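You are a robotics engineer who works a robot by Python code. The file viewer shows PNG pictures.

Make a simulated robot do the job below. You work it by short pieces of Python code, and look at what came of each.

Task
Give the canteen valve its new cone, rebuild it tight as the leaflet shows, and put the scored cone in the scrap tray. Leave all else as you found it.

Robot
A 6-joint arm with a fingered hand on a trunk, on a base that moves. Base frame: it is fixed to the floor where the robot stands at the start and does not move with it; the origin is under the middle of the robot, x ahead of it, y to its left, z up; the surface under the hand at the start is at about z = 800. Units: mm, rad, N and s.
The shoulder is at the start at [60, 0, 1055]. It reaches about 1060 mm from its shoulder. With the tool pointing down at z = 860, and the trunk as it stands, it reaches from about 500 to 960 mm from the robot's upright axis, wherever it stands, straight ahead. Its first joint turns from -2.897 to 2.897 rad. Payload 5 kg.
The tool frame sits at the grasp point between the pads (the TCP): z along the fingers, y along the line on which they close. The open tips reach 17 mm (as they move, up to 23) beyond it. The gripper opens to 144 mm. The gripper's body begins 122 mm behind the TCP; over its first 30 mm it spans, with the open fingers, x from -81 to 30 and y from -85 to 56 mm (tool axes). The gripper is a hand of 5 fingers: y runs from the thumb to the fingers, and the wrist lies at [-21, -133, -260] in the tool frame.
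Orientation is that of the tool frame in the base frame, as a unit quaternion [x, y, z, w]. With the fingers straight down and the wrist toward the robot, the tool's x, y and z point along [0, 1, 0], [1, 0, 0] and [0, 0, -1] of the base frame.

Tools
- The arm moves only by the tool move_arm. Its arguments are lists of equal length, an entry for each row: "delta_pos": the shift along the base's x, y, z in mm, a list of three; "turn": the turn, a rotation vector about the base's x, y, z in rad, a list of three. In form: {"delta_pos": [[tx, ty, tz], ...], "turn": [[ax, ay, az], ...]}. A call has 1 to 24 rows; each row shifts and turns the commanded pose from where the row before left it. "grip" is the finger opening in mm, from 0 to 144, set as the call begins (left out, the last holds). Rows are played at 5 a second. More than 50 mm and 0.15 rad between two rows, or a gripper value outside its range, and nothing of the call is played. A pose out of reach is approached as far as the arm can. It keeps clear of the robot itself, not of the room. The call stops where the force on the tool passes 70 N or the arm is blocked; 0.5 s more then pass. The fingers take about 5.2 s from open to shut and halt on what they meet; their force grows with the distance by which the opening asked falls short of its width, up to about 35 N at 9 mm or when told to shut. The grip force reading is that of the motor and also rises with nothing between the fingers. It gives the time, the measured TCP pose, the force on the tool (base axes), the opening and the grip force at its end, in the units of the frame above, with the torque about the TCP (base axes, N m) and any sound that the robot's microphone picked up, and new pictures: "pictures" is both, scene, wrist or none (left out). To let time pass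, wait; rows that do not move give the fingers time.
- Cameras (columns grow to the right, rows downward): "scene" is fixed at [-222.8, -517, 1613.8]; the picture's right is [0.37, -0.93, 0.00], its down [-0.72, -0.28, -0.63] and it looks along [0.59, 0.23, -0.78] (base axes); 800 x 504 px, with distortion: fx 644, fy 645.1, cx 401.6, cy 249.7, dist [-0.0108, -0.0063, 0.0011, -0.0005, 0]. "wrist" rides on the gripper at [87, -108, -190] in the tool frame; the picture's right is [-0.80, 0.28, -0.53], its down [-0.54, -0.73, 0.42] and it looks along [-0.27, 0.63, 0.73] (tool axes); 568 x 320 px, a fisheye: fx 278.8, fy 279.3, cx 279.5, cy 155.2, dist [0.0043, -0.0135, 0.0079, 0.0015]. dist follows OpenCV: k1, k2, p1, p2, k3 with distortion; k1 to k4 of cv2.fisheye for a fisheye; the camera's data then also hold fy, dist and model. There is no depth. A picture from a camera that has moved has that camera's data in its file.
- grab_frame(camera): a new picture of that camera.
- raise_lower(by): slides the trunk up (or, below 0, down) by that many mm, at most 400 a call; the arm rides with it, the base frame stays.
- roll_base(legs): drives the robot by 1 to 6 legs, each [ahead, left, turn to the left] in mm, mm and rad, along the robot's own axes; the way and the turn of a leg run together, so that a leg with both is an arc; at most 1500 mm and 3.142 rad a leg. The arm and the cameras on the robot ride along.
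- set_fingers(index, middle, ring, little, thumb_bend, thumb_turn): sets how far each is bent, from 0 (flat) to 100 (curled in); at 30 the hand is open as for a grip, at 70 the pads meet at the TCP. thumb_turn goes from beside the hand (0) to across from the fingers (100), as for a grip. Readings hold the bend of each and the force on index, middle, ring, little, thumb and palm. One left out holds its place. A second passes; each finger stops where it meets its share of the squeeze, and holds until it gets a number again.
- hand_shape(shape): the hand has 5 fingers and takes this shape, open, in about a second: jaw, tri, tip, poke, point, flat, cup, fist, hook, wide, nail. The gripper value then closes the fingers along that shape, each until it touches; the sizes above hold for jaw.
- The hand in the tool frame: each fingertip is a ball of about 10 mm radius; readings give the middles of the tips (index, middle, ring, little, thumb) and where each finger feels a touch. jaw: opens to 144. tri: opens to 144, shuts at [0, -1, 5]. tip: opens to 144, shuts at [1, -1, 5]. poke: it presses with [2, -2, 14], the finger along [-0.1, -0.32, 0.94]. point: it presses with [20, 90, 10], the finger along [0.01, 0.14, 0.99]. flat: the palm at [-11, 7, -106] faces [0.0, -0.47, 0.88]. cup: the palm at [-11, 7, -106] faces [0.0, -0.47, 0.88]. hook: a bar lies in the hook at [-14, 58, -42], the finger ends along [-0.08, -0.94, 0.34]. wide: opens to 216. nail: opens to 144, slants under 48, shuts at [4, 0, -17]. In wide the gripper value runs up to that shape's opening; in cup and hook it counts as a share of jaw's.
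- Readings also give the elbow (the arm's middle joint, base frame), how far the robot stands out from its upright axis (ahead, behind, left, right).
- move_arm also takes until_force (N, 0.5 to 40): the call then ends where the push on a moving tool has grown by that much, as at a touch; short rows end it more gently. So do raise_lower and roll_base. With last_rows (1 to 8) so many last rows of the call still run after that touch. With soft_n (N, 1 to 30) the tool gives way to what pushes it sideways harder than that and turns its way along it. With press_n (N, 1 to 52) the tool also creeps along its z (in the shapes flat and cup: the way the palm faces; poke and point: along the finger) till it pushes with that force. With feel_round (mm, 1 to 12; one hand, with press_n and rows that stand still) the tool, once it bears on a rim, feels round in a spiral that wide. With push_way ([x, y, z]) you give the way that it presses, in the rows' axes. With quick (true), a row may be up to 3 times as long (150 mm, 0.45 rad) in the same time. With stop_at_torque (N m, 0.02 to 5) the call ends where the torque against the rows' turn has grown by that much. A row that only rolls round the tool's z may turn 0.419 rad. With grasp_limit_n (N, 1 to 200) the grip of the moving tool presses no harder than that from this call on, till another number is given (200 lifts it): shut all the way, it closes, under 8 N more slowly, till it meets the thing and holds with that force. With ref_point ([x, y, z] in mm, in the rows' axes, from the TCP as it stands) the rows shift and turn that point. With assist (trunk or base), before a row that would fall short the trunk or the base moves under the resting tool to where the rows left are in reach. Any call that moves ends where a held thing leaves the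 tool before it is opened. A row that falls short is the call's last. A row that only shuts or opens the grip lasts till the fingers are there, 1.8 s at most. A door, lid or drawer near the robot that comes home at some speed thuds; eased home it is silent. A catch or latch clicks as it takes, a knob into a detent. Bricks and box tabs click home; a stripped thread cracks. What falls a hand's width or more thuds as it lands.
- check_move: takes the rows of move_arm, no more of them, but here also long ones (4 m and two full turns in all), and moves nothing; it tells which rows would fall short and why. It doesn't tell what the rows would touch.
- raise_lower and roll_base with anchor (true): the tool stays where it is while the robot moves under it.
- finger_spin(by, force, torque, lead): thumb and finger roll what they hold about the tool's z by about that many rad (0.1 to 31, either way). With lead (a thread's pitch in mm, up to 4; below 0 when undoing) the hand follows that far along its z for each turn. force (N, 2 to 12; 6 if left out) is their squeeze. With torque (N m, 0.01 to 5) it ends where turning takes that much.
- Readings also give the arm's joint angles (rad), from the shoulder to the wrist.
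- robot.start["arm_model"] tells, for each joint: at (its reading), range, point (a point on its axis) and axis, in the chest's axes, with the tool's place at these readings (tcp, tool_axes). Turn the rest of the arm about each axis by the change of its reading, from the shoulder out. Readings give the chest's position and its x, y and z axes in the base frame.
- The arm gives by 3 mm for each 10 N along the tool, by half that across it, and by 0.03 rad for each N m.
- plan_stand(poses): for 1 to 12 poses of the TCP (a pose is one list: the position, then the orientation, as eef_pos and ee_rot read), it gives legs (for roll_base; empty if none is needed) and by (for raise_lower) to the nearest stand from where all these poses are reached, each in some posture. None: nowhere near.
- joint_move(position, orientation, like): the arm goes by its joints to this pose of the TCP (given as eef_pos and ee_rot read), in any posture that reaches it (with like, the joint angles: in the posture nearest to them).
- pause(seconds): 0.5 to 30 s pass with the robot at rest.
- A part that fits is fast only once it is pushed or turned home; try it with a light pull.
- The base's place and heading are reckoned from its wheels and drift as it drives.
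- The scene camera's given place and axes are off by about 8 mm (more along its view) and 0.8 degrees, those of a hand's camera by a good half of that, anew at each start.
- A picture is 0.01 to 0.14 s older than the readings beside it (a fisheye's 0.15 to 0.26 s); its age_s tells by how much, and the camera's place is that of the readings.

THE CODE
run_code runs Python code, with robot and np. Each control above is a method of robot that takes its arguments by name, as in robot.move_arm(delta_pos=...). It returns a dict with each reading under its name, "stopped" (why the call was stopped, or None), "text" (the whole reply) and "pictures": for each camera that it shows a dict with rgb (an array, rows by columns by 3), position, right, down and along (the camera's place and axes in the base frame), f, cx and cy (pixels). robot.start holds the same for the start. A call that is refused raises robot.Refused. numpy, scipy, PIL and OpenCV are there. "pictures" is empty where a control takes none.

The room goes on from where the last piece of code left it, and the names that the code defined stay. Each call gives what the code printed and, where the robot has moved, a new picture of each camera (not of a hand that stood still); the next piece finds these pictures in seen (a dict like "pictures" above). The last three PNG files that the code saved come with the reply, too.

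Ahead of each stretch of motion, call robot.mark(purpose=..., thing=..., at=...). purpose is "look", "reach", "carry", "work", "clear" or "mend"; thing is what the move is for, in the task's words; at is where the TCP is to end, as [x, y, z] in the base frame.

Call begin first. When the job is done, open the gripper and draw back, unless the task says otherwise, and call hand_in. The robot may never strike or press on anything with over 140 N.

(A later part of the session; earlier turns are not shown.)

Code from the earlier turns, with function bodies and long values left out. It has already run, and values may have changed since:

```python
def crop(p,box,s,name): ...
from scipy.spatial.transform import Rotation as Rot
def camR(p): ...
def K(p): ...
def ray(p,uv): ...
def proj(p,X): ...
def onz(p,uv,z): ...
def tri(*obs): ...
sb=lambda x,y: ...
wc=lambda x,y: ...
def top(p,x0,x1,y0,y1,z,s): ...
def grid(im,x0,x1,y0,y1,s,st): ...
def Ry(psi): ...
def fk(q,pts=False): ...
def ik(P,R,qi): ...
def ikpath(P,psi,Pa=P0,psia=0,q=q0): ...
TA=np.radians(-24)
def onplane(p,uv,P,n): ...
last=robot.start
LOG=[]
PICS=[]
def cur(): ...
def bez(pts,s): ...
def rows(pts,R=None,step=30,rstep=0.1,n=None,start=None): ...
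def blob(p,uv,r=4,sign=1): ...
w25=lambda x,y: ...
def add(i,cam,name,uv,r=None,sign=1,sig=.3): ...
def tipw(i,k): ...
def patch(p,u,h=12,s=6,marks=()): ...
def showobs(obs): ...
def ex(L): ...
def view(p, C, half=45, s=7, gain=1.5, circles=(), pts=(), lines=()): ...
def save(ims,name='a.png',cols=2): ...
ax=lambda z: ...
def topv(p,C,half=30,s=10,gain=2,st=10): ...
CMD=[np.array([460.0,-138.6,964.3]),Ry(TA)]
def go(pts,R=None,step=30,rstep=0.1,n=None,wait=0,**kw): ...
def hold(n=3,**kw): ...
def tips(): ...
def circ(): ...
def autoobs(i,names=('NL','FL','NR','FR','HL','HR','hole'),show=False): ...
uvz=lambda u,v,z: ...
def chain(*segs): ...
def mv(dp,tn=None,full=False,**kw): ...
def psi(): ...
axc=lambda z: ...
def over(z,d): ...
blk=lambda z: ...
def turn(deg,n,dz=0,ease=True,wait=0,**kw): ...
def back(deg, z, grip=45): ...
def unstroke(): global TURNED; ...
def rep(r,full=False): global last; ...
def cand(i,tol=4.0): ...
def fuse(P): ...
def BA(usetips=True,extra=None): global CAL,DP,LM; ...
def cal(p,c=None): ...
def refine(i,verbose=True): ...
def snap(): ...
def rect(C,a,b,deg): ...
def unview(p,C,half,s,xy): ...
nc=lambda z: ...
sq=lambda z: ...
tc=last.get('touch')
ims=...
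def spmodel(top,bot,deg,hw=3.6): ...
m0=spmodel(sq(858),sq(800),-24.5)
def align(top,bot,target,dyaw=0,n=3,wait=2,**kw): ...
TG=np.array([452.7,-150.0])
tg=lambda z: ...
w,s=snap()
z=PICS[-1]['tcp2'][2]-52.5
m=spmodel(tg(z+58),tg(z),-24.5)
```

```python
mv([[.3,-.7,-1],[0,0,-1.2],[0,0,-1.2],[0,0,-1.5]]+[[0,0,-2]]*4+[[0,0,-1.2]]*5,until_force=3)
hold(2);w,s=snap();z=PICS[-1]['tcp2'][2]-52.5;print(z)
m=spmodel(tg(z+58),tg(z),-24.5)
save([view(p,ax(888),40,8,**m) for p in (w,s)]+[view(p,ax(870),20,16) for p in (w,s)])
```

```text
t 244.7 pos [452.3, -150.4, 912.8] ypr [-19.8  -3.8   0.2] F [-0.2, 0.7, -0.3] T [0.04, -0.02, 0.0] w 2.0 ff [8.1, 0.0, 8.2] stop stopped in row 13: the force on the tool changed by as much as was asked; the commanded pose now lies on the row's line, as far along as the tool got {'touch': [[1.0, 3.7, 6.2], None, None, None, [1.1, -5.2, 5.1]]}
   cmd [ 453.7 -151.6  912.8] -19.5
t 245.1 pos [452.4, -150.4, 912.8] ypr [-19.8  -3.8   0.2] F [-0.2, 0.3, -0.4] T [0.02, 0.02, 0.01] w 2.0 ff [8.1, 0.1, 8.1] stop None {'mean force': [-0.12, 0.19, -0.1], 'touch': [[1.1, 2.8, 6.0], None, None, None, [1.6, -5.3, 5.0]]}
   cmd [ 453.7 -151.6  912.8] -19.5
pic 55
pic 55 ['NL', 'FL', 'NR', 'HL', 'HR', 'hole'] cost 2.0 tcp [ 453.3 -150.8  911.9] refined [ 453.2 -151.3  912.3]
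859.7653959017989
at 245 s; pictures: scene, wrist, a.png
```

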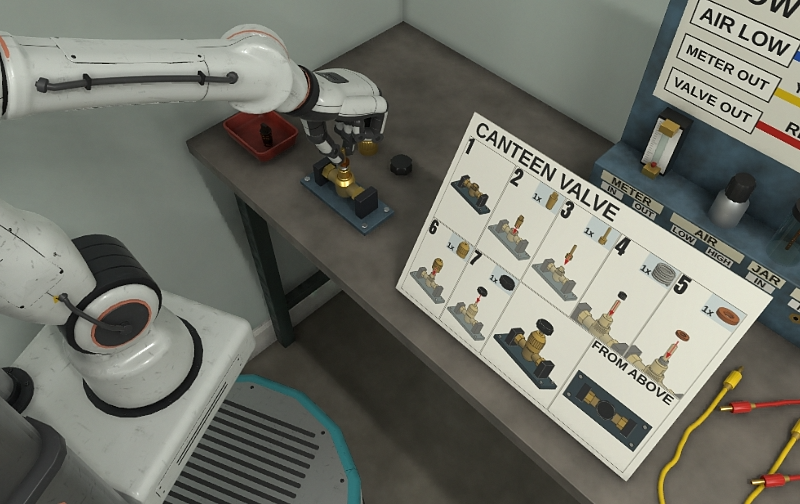

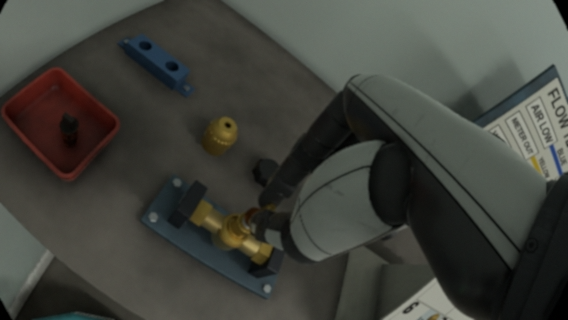

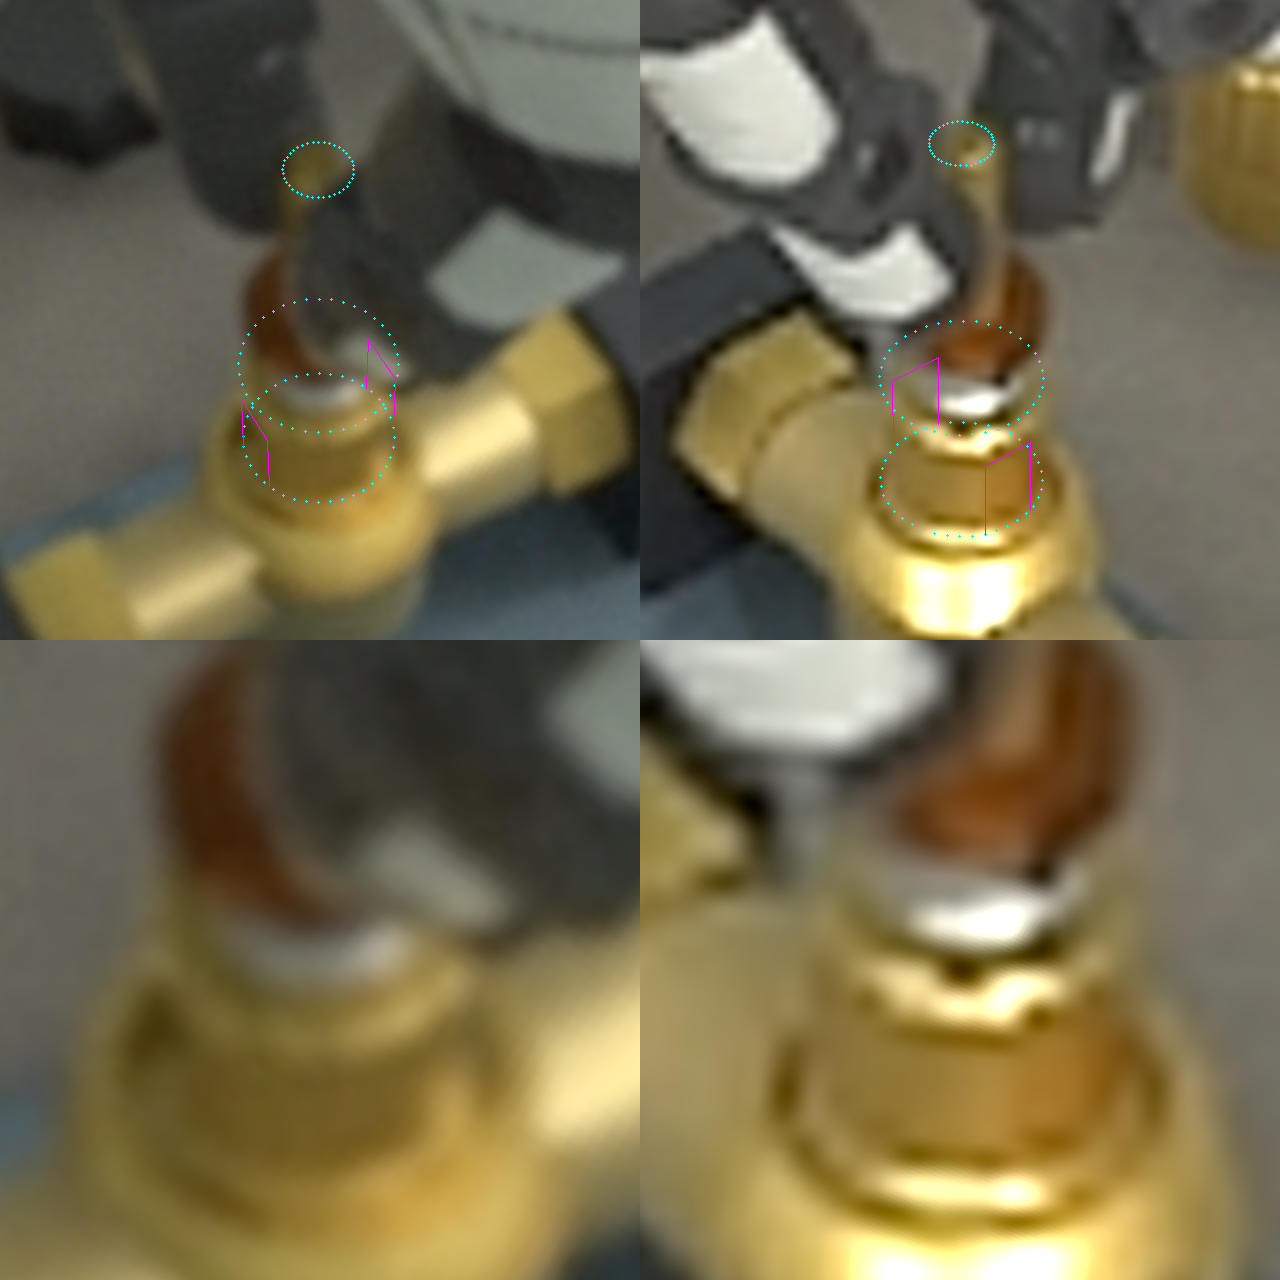

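```python
robot.mark(purpose='clear',thing='spindle',at=(CMD[0]+[0,0,35]).tolist())
hold(5,grip=24);w,s=snap()
m=spmodel(tg(917.5),tg(859.5),-24.5)
ims=[view(p,ax(888),40,8,**m) for p in (w,s)]
BQ=np.array([581.5,-135.]);bq=lambda z:np.r_[BQ,z]
obs=[]
for i in (32,40,41,47,50,53,55):
    p=PICS[i]['w'];u=proj(cal(p),bq(847))[0];pp=dict(p);pp['rgb']=p['rgb'][...,::-1]
    obs.append((cal(p),blob(pp,u,279/np.linalg.norm(bq(847)-p['position'])*8,-1)))
BH,res=tri(*obs);print(BH,res)
save(ims+[view(p,BH-[0,0,20],40,8,circles=[(BH,4.5),(np.r_[BH[:2],800],18)]) for p in (w,PICS[51]['s'])])
```

```text
t 247.3 pos [452.5, -150.2, 912.6] ypr [-19.8  -3.8   0.2] F [0.7, -0.9, -0.1] T [0.01, 0.01, 0.01] w 23.4 ff [0.0, 0.0, 0.0] stop None {'mean force': [0.05, -0.05, -0.02]}
   cmd [ 453.7 -151.6  912.8] -19.5
pic 56
pic 56 ['NL', 'FL', 'HL', 'HR', 'hole', 'NR'] cost 1.7 tcp [ 453.4 -150.6  911.7] refined [ 453.3 -151.1  912. ]
[ 582.3 -135.6  846.7] [0.1, 0.0, 0.1, 0.2, 0.3, 0.2, 0.3]
at 247 s; pictures: scene, wrist, a.png
```

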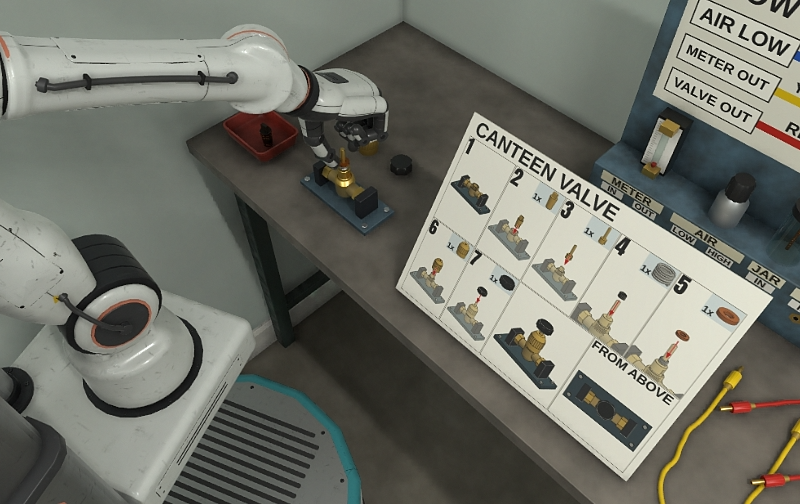

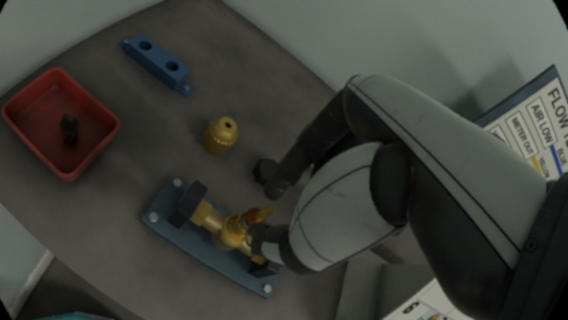

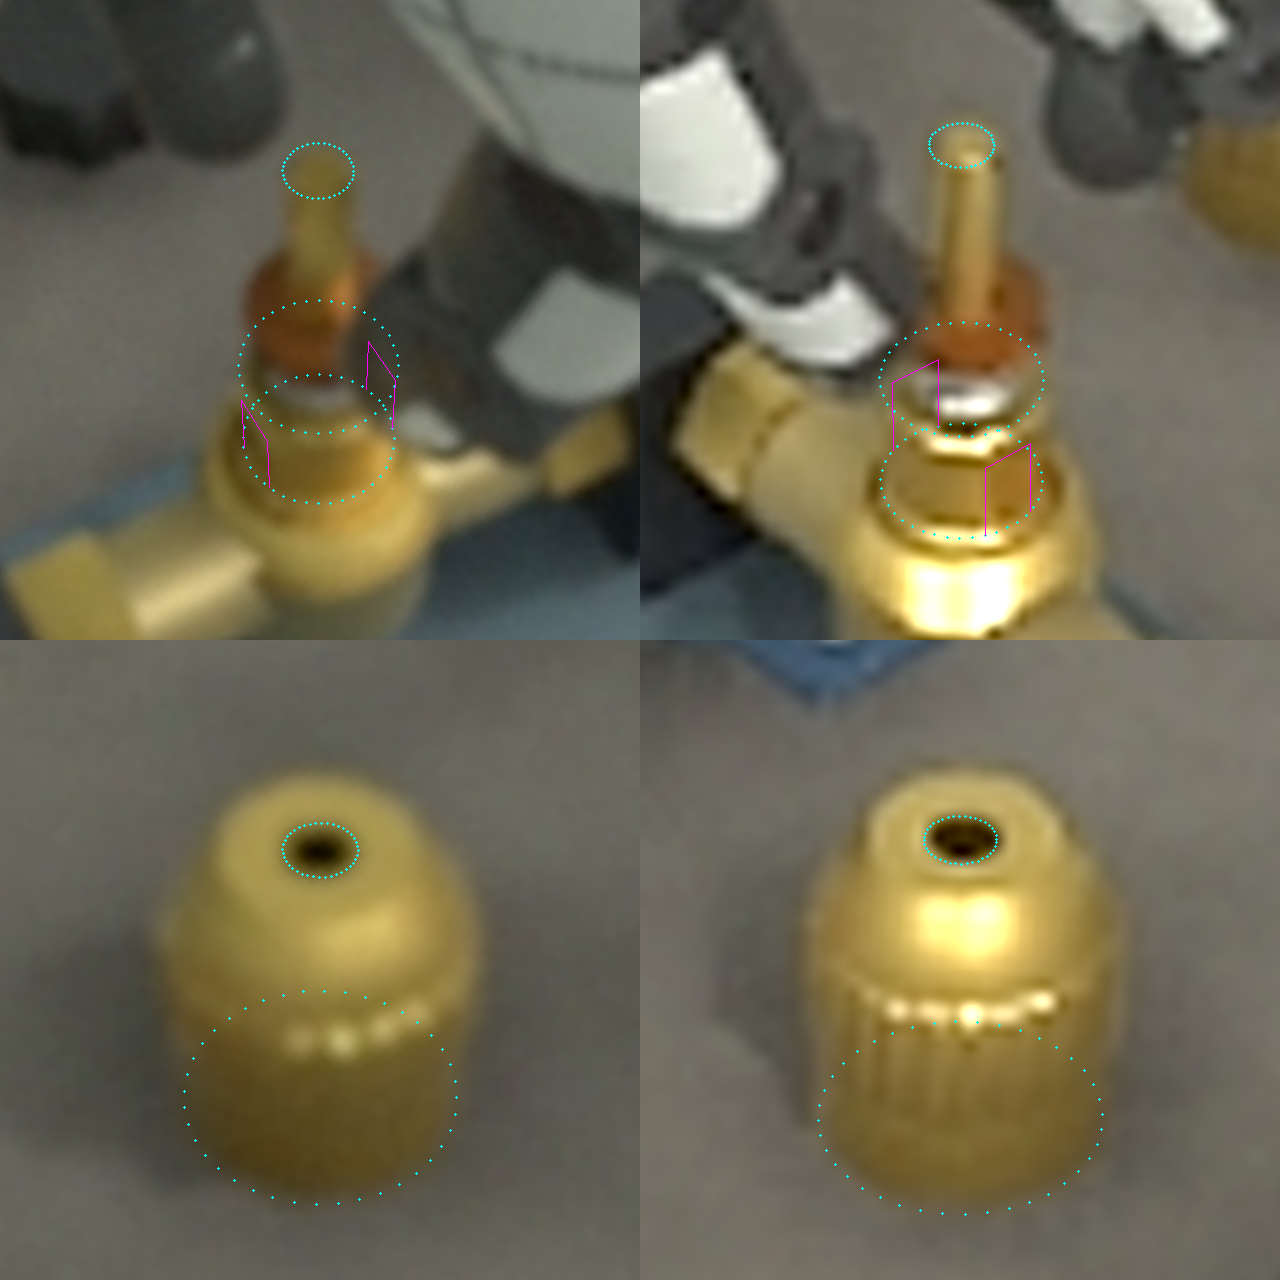

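```python
OFF=np.array([0.3,2.4,0])
G=np.r_[BH[:2],830.3]-Ry(TA).apply(OFF)+[.5,0,.3]
robot.mark(purpose='reach',thing='valve bonnet',at=G.tolist())
c=CMD[0].copy()
rw=rows([c+[0,0,75],G+[0,0,150],G+[0,0,75]],Ry(TA),26,start=(c+[0,0,12],CMD[1]))
mv([[0,0,4],[0,0,8]]+rw['delta_pos'],[[0,0,0]]*2+rw['turn'],grip=40)
rep(robot.hand_shape(shape='tri'))
go([G],n=15,wait=4,grip=50)
w,s=snap();SPIC=s
save([view(p,BH-[0,0,20],45,7,circles=[(BH,4.5),(np.r_[BH[:2],800],18)],pts=list(tips())) for p in (w,s)]+[view(s,ax(888),45,7,**m),view(PICS[32]['s'],ax(888),45,7,**m)])
```

```text
t 250.2 pos [579.9, -135.3, 906.2] ypr [-24.2  -0.2  -0.1] F [0.2, 0.7, -0.1] T [0.01, 0.0, 0.02] w 42.1 ff [0.1, 0.1, 0.0] stop None {}
   cmd [ 580.5 -134.9  905.6] -24.0
t 251.1 pos [579.7, -135.4, 906.2] ypr [-24.2  -0.2  -0.1] F [-0.3, -0.1, -0.8] T [0.0, 0.02, -0.02] w 131.8 ff [0.1, 0.0, 0.0] stop None {}
t 255.1 pos [581.5, -135.3, 829.5] ypr [-24.2  -0.2  -0.1] F [0.5, 0.2, -0.1] T [-0.05, 0.0, -0.01] w 50.4 ff [0.0, 0.0, 0.0] stop None {'mean force': [0.12, -0.47, -0.09]}
   cmd [ 580.5 -134.9  830.6] -24.0
pic 57
pic 57 ['FL', 'HL', 'HR', 'hole'] cost 2.6 tcp [ 580.9 -135.3  829.5] refined [ 580.2 -135.1  829.6]
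at 255 s; pictures: scene, wrist, a.png
```

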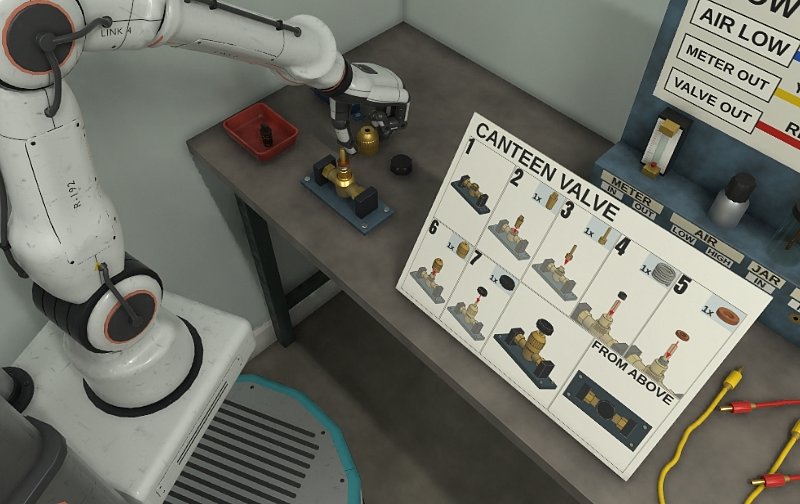

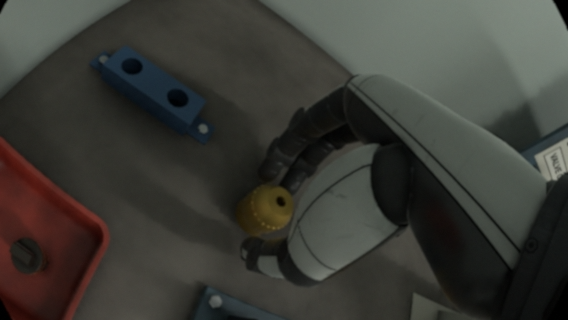

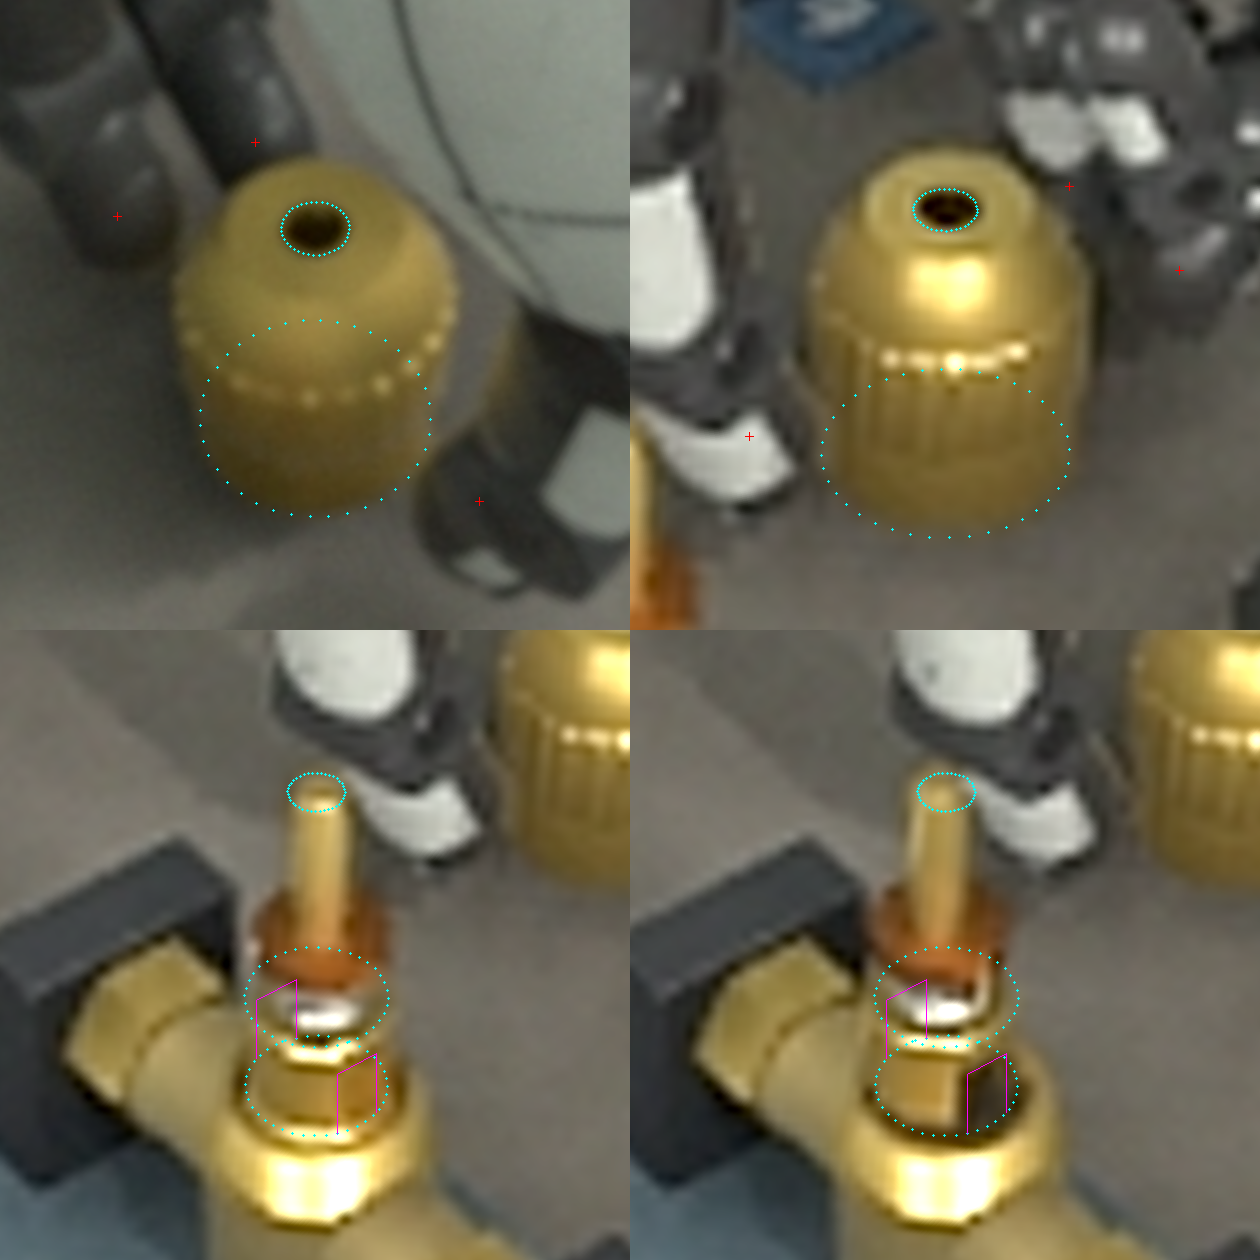

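```python
hold(8,grip=0,grasp_limit_n=15);circ()
w,s=snap();ims=[view(p,BH-[0,0,20],45,7,circles=[(BH,4.5),(np.r_[BH[:2],800],18)]) for p in (w,s)]
ST=np.array([452.9,-150.5]);st=lambda z:np.r_[ST,z]
tc=last.get('touch')
if tc and tc[0] and tc[1] and tc[4]:
    G=st(957)-Ry(TA).apply(OFF)+[.5,0,0]
    robot.mark(purpose='carry',thing='valve bonnet, over the spindle onto its thread',at=(G-[0,0,69]).tolist())
    c=CMD[0].copy()
    rw=rows([c+[0,0,185],G+[0,0,60],G],None,26,start=(c+[0,0,8],CMD[1]))
    dp=[[0,0,2],[0,0,6]]+rw['delta_pos']+[[0,0,0]]*3;print((np.cumsum(dp,0)+c).round()[5:-3].tolist())
    mv(dp)
    w,s=snap();z=PICS[-1]['tcp2'][2]-29.6
    ims+=[view(p,ax(945),45,7,circles=[(st(z+46.7),4.5),(st(z),18)]) for p in (w,s)]
save(ims)
```

```text
t 257.9 pos [581.4, -135.4, 829.2] ypr [-24.2  -0.2  -0.1] F [0.2, -0.1, 0.5] T [0.0, -0.04, 0.0] w 31.9 ff [5.1, 5.7, 11.7] stop None {'mean force': [-0.16, 0.16, 0.0], 'touch': [[9.7, 18.8, 4.6], [-8.8, 18.6, 4.9], None, None, [0.2, -18.4, 4.3]]}
   cmd [ 580.5 -134.9  830.6] -24.0
tips [[12.6, 26.0, 4.6], [-13.3, 24.9, 4.8], [0.3, -25.6, 4.6]] circle [ 583.1 -135.5] 27.2
pic 58
pic 58 ['FL', 'HL', 'HR', 'hole'] cost 2.5 tcp [ 580.8 -135.4  829.2] refined [ 579.9 -135.3  829. ]
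[[575.0, -136.0, 897.0], [569.0, -136.0, 918.0], [560.0, -137.0, 940.0], [548.0, -139.0, 960.0], [531.0, -141.0, 977.0], [511.0, -143.0, 989.0], [489.0, -145.0, 993.0], [470.0, -148.0, 988.0], [458.0, -149.0, 978.0], [452.0, -150.0, 966.0], [451.0, -150.0, 957.0]]
t 261.8 pos [450.1, -148.9, 955.6] ypr [-24.2   0.    0.2] F [-0.2, 0.2, -0.9] T [0.0, -0.03, 0.0] w 30.5 ff [5.3, 6.2, 12.4] stop None {'mean force': [0.67, 0.01, -2.39], 'touch': [[9.3, 19.4, 4.8], [-9.6, 17.0, 5.1], None, None, [-0.4, -16.9, 3.9]]}
   cmd [ 451.1 -149.8  957. ] -24.0
pic 59
pic 59 ['NL', 'FL', 'HL', 'HR', 'hole', 'NR'] cost 2.5 tcp [ 450.2 -149.4  955.9] refined [ 449.9 -148.9  955.8]
at 262 s; pictures: scene, wrist, a.png
```

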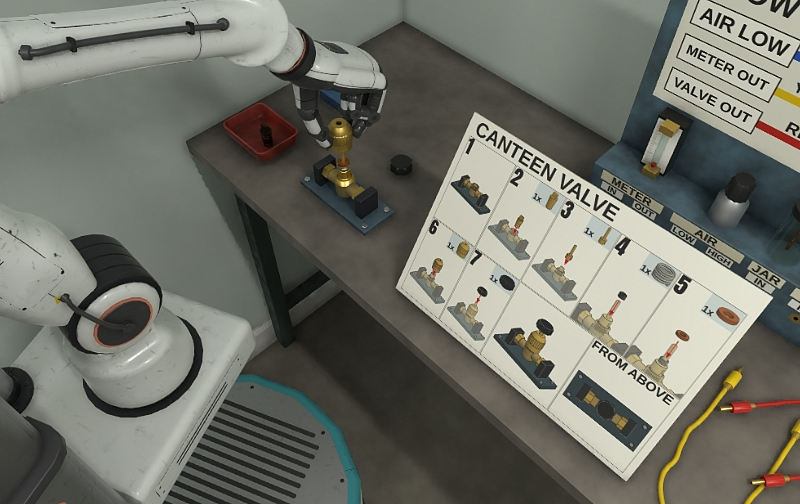

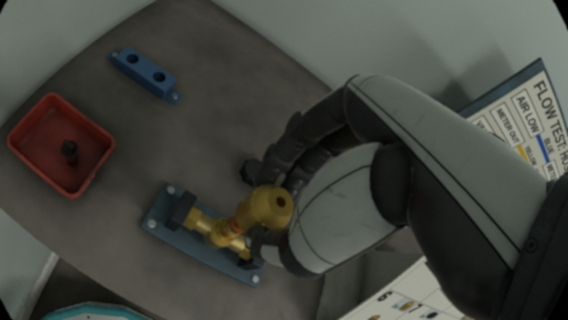

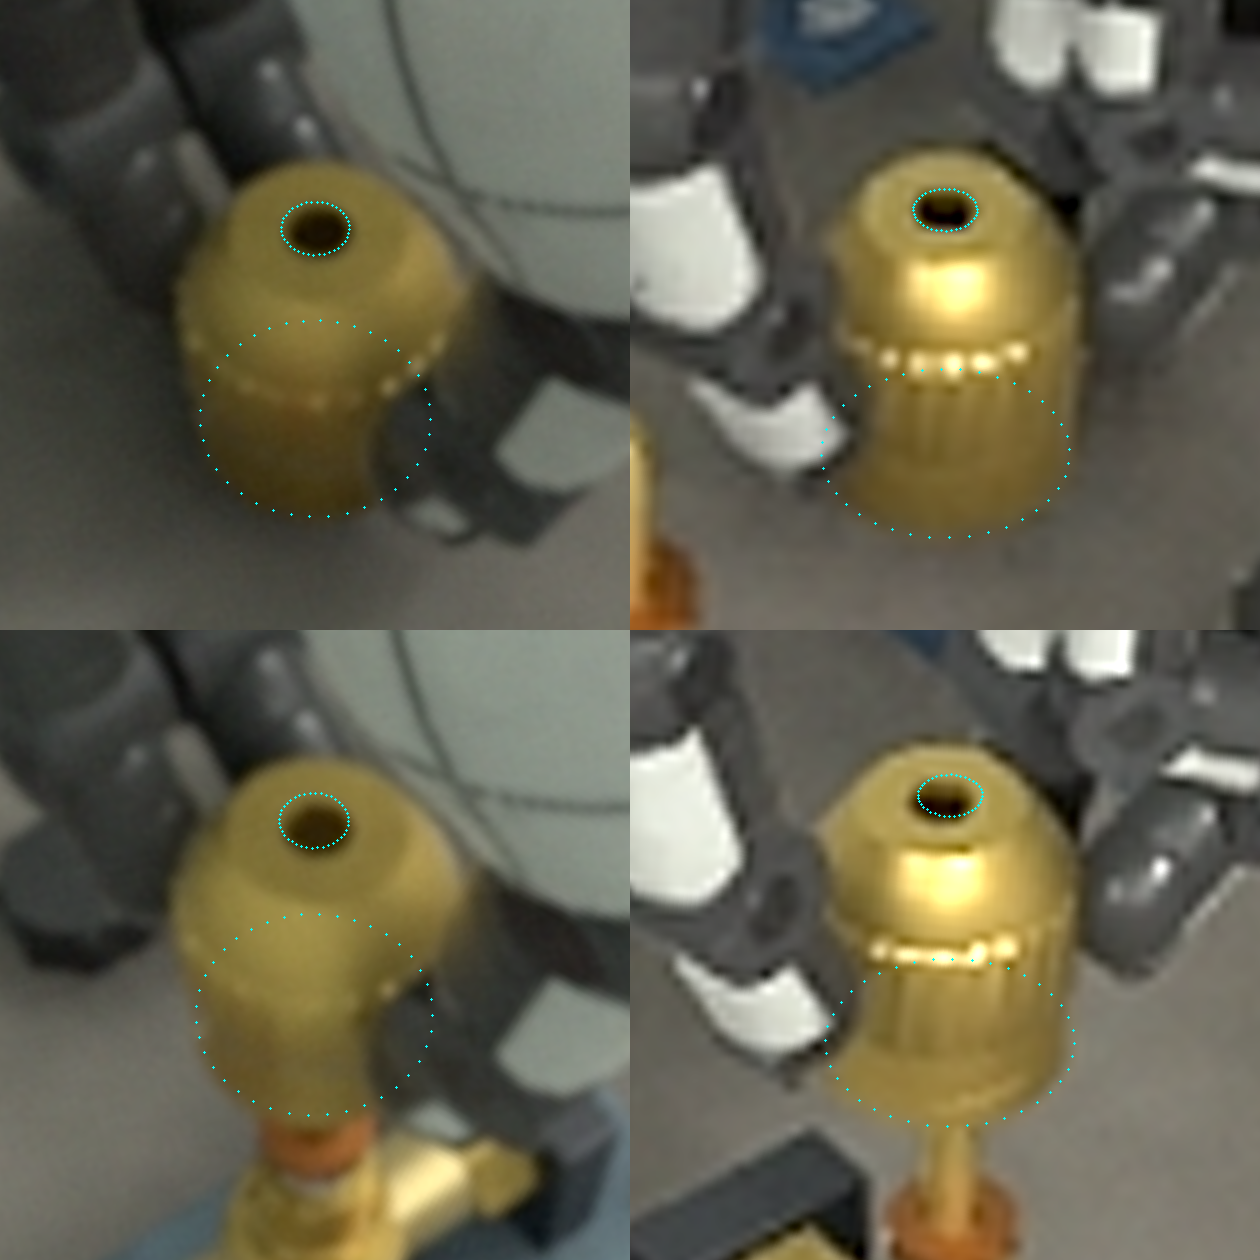

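```python
def bhole():
    P=PICS[-1];g=P['tcp2']+P['Rt'].apply([.3,2,-17.3]);obs=[]
    for p in (P['w'],P['s']):
        pp=dict(p);pp['rgb']=p['rgb'][...,::-1]
        obs.append((cal(p),blob(pp,proj(cal(p),g)[0],p['f']/np.linalg.norm(g-p['position'])*7.5,-1)))
    X,r=tri(*obs);print('hole',X,r,'in tool',P['Rt'].inv().apply(X-P['tcp2']).round(1));return X
bhole()
mv([[.4,-.7,-4],[0,0,-8],[0,0,-10],[0,0,-9],[0,0,-7],[0,0,-4]],until_force=3);hold(2)
w,s=snap();X=bhole();z=X[2]-46.7
save([view(p,ax(895),45,7,circles=[(st(z+46.7),4.5),(st(z),18)]) for p in (w,s)])
```

```text
hole [ 451.8 -149.7  972. ] [0.2, 0.2] in tool [  0.1   2.1 -16.2]
t 263.9 pos [450.6, -149.6, 913.0] ypr [-24.2   0.    0.2] F [-0.4, -0.1, -2.4] T [-0.02, 0.03, -0.01] w 30.5 ff [5.3, 6.4, 12.4] stop None {'touch': [[8.6, 18.9, 4.6], [-8.4, 18.1, 4.8], None, None, [0.5, -17.0, 4.3]]}
   cmd [ 451.5 -150.5  915. ] -24.0
t 264.4 pos [450.9, -150.7, 913.8] ypr [-24.2   0.    0.2] F [-0.6, -0.8, -1.9] T [-0.01, 0.02, -0.01] w 30.5 ff [5.3, 6.3, 12.4] stop None {'mean force': [0.07, 0.18, -1.89], 'touch': [[9.3, 19.2, 4.9], [-9.3, 18.8, 4.5], None, None, [-0.3, -17.5, 3.5]]}
   cmd [ 451.5 -150.5  915. ] -24.0
pic 60
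pic 60 ['NL', 'FL', 'HL', 'HR', 'hole', 'NR'] cost 1.4 tcp [ 451.3 -150.7  913.4] refined [ 451.3 -150.3  913.7]
hole [ 453.2 -151.   930.6] [0.2, 0.2] in tool [  0.2   2.  -16.9]
at 264 s; pictures: scene, wrist, a.png
```

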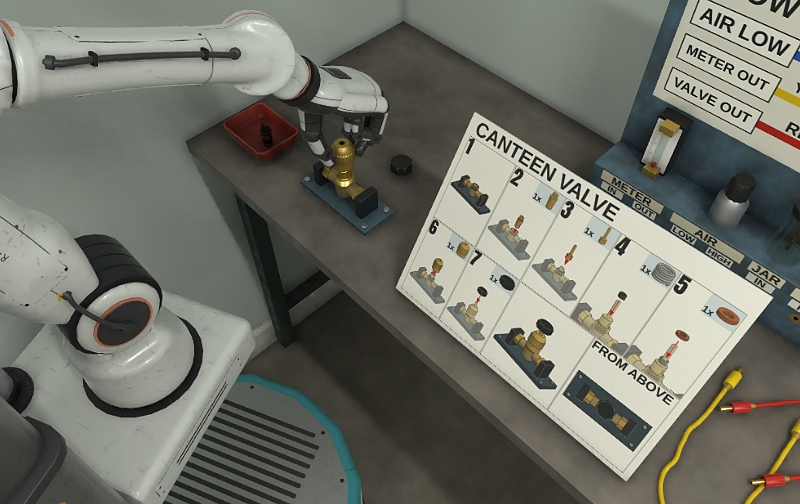

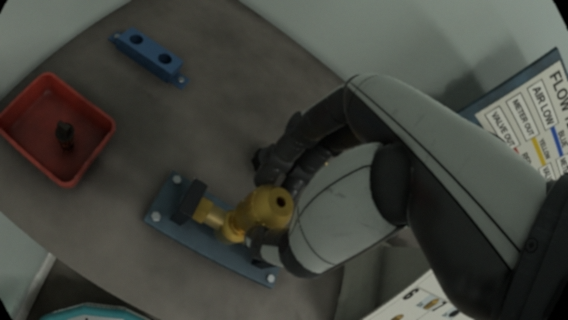

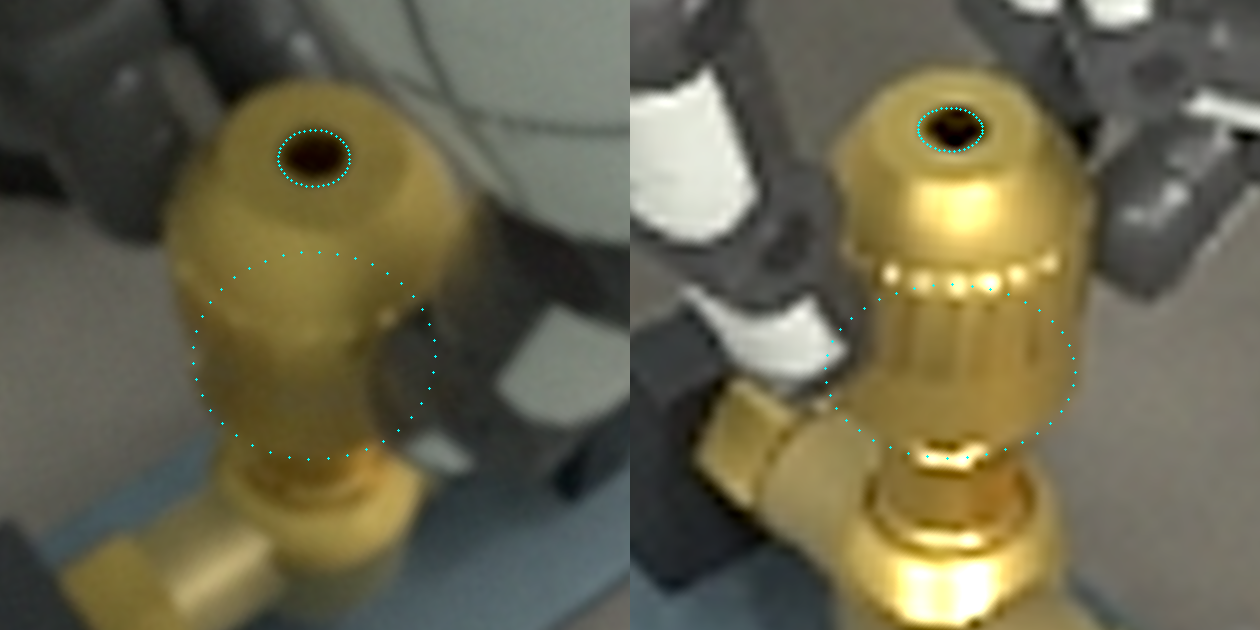

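```python
mv([[0,0,-1.8]]*8+[[-.3,.4,-2.5]]*2+[[0,0,-2]]*2+[[0,0,-1.3]]*8,until_force=4);hold(3)
w,s=snap();z=PICS[-1]['tcp2'][2]-29.8;print(z)
save([view(p,ax(885),45,7,circles=[(ax(z+46.7),4.5),(ax(z),18)]) for p in (w,s)])
```

```text
t 268.4 pos [450.9, -149.0, 885.0] ypr [-24.2  -0.1   0.1] F [2.2, 0.4, -1.8] T [-0.03, -0.01, 0.04] w 30.3 ff [7.2, 7.4, 12.4] stop stopped in row 18: the force on the tool changed by as much as was asked; the commanded pose now lies on the row's line, as far along as the tool got {'touch': [[8.0, 19.5, 5.5], [-8.7, 19.4, 5.0], None, None, [-0.6, -17.3, 3.8]]}
   cmd [ 450.9 -149.7  885. ] -24.0
t 269.1 pos [450.9, -149.0, 885.1] ypr [-24.2  -0.    0.3] F [3.6, 1.7, -1.3] T [0.02, -0.03, 0.02] w 30.3 ff [7.1, 7.6, 12.5] stop None {'mean force': [2.41, 1.06, -1.79], 'touch': [[9.1, 19.4, 6.0], [-9.1, 19.4, 5.0], None, None, [-0.1, -17.1, 4.1]]}
   cmd [ 450.9 -149.7  885. ] -24.0
pic 61
pic 61 ['NL', 'HL', 'HR', 'hole', 'NR', 'FL'] cost 2.7 tcp [ 451.  -148.9  884.9] refined [ 450.3 -149.3  885.4]
855.5613089199286
at 269 s; pictures: scene, wrist, a.png
```

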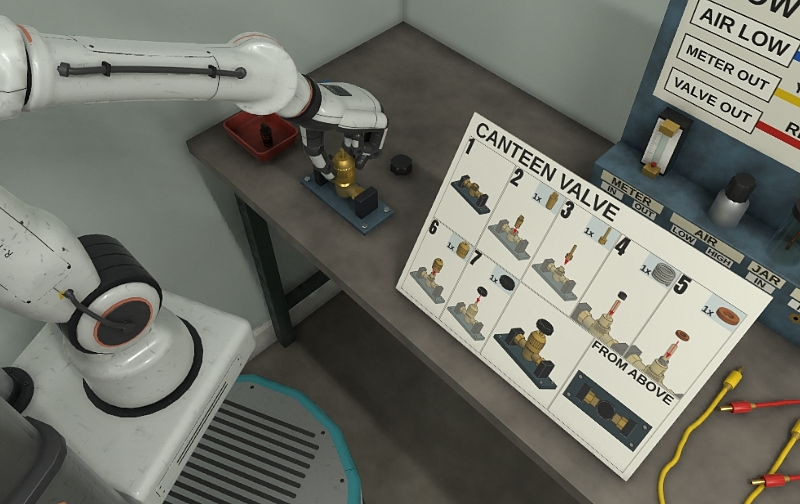

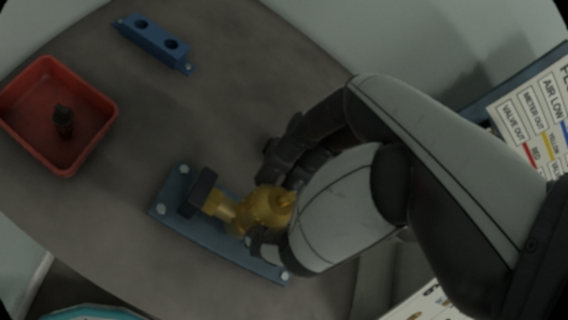

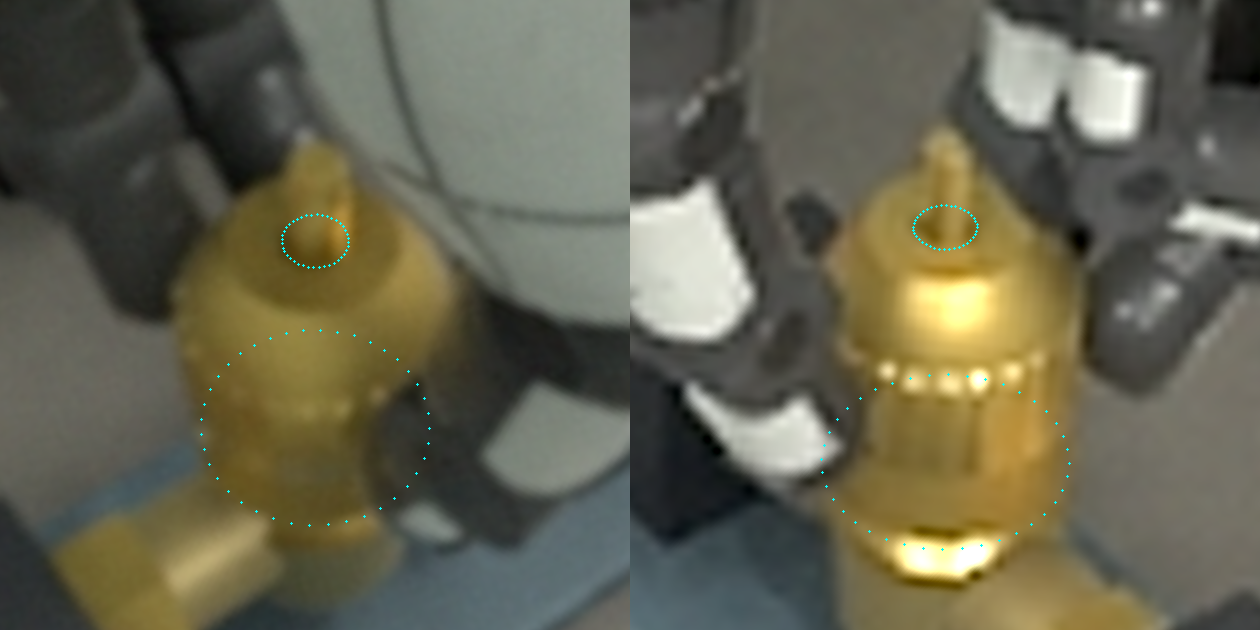

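```python
AXC=np.array([452.4,-149.4])
robot.mark(purpose='work',thing='screw the valve bonnet tight',at=over(881,-24).tolist())
turn(-31,4,-2.0,wait=2,stop_at_torque=.25);IN=31
snap()
def instroke(lim=18,tq=.25,dz=-1.5,n=9):
    global IN
    back(65,886.5-IN/360*1.5)
    hold(4,grip=0,grasp_limit_n=lim)
    turn(-120,n,dz,wait=3,stop_at_torque=tq);IN+=65-psi()
    snap();print('== IN',IN,last.get('mean force'),last['wrist_torque'])
if not last['stopped']: instroke()
save([view(PICS[i]['s'],ax(880),45,5) for i in (28,27,26,61,62,-1)],cols=3)
```

```text
t 270.4 pos [450.9, -147.4, 885.6] ypr [-55.3  -0.5  -0. ] F [0.3, 2.2, 2.9] T [0.02, 0.05, 0.05] w 29.9 ff [6.7, 7.1, 13.9] stop None {'mean force': [0.71, 1.66, 2.85], 'touch': [[8.6, 20.7, 5.2], [-9.0, 19.3, 5.1], None, None, [-0.4, -16.9, 3.6]]}
   cmd [ 450.9 -148.9  883. ] -55.0
pic 62
pic 62 ['NL', 'FL', 'HL', 'HR', 'hole'] cost 1.7 tcp [ 451.6 -147.5  885.7] refined [ 451.5 -147.7  885.9]
t 275.3 pos [452.5, -153.3, 887.2] ypr [65.2 -0.3 -0.3] F [-0.6, -1.0, 0.2] T [0.03, -0.02, 0.0] w 45.6 ff [0.0, 0.1, 0.0] stop None {}
   cmd [ 451.7 -151.7  886.4] 65.0
t 277.3 pos [452.3, -153.1, 886.8] ypr [64.9 -0.2  0. ] F [0.3, 0.9, 0.0] T [0.04, -0.03, -0.01] w 31.8 ff [5.2, 7.0, 10.3] stop None {'mean force': [0.65, 1.01, 0.08], 'touch': [[8.8, 20.2, 4.9], [-8.6, 20.1, 5.7], None, None, [-0.2, -15.8, 3.9]]}
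   cmd [ 451.7 -151.7  886.4] 65.0
t 280.5 pos [450.5, -148.7, 885.2] ypr [-55.1  -0.1   0.1] F [2.4, 0.6, 0.6] T [-0.03, -0.08, 0.05] w 30.0 ff [8.9, 10.1, 15.9] stop None {'mean force': [1.38, 0.24, 0.18], 'touch': [[9.4, 20.2, 5.8], [-8.4, 20.2, 5.8], None, None, [0.4, -16.6, 4.2]]}
   cmd [ 450.8 -147.6  884.9] -55.0
pic 63
pic 63 ['NL', 'FL', 'HL', 'HR', 'hole'] cost 1.3 tcp [ 450.6 -148.1  884.9] refined [ 450.9 -147.7  885.3]
== IN 151.00000000000003 [1.38, 0.24, 0.18] [-0.03, -0.08, 0.05]
at 281 s; pictures: scene, wrist, a.png
```

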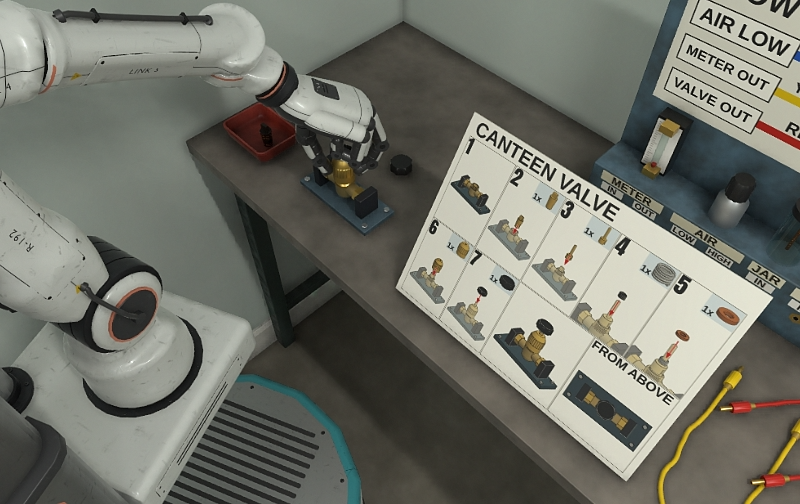

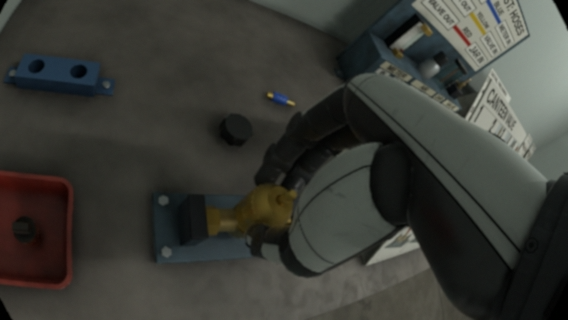

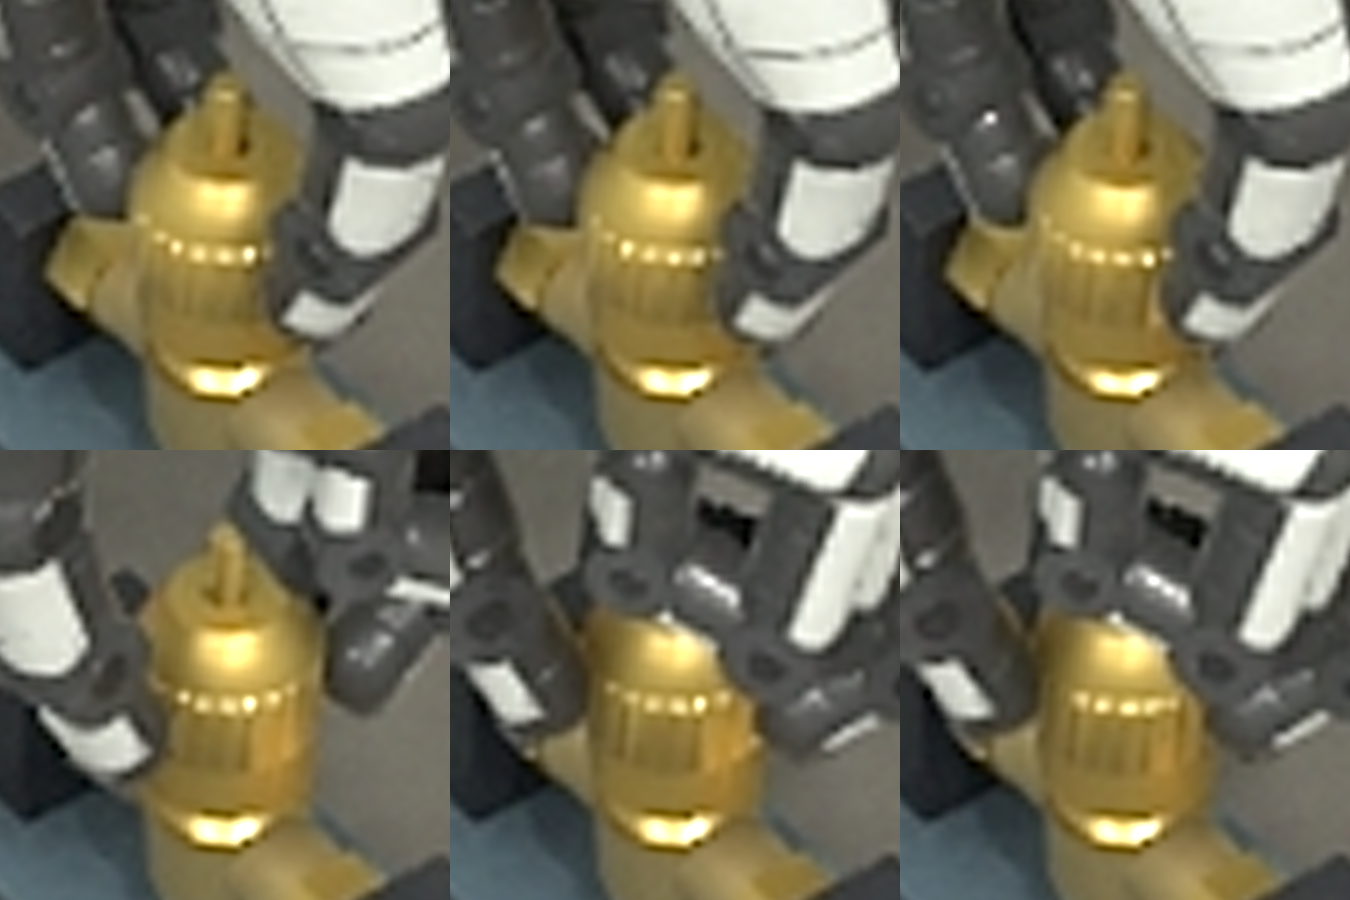

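```python
import io,contextlib
def quiet(f,*a,**k):
    b=io.StringIO()
    with contextlib.redirect_stdout(b): f(*a,**k)
    L=b.getvalue().splitlines();print([l for l in L if l.startswith('t ')][-1][:230]);print(L[-1],[l.get('heard') for l in LOG[-3:]])
ims=[]
for k in range(6):
    quiet(instroke,dz=-1.8);ims.append(view(PICS[-1]['s'],ax(870),45,5))
    if last['stopped'] or last.get('heard') or last['wrist_torque'][2]>.17: break
save(ims,cols=3)
```

```text
t 290.2 pos [452.3, -147.9, 884.8] ypr [-55.1  -0.2   0.3] F [3.9, 4.2, 1.4] T [-0.02, -0.06, 0.05] w 31.1 ff [9.7, 6.8, 16.8] stop None {'mean force': [3.24, 3.59, 1.32], 'touch': [[9.3, 20.2, 5.8], [-8.9, 20.1, 4.6], None, None,
== IN 271.00000000000006 [3.24, 3.59, 1.32] [-0.02, -0.06, 0.05] [None, None, None]
t 300.8 pos [451.2, -147.7, 885.0] ypr [-55.1  -0.4   0.2] F [5.8, 0.2, 1.5] T [-0.01, -0.06, 0.05] w 31.2 ff [9.7, 8.1, 14.2] stop None {'mean force': [5.15, 0.27, -0.08], 'touch': [[8.3, 19.5, 6.0], [-9.5, 19.3, 5.2], None, None
== IN 391.0000000000001 [5.15, 0.27, -0.08] [-0.01, -0.06, 0.05] [None, None, None]
t 311.4 pos [450.2, -147.4, 884.2] ypr [-55.3  -0.3   0. ] F [3.0, 1.9, -0.2] T [-0.03, -0.04, 0.03] w 29.9 ff [11.5, 7.5, 17.2] stop None {'mean force': [3.44, 1.28, -0.13], 'touch': [[9.1, 18.9, 6.7], [-9.1, 18.8, 4.6], None, No
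== IN 511.0000000000001 [3.44, 1.28, -0.13] [-0.03, -0.04, 0.03] [None, None, None]
t 320.9 pos [452.5, -147.5, 884.1] ypr [-54.8  -0.1   0.1] F [4.3, 1.7, 0.0] T [-0.03, 0.0, 0.04] w 31.3 ff [9.9, 8.3, 16.7] stop None {'mean force': [4.02, 0.95, 0.01], 'touch': [[8.8, 19.2, 5.2], [-9.2, 19.2, 5.9], None, None, [
== IN 631.0000000000001 [4.02, 0.95, 0.01] [-0.03, 0.0, 0.04] [None, None, None]
t 330.4 pos [450.0, -147.4, 885.4] ypr [-54.9  -0.2   0.2] F [3.3, 1.5, 2.3] T [-0.05, -0.05, 0.03] w 29.8 ff [9.9, 8.5, 16.5] stop None {'mean force': [2.94, 1.42, 2.18], 'touch': [[9.0, 19.8, 6.4], [-9.4, 18.7, 4.5], None, None,
== IN 751.0000000000001 [2.94, 1.42, 2.18] [-0.05, -0.05, 0.03] [None, None, None]
t 340.2 pos [450.9, -148.1, 883.3] ypr [-55.2  -0.5   0.3] F [3.8, 2.5, 1.9] T [0.0, -0.07, 0.01] w 30.2 ff [11.5, 8.3, 17.0] stop None {'mean force': [3.35, 2.19, 1.19], 'touch': [[9.6, 19.0, 6.6], [-8.2, 19.5, 5.4], None, None, 
== IN 871.0000000000001 [3.35, 2.19, 1.19] [0.0, -0.07, 0.01] [None, None, None]
at 340 s; pictures: scene, wrist, a.png
```

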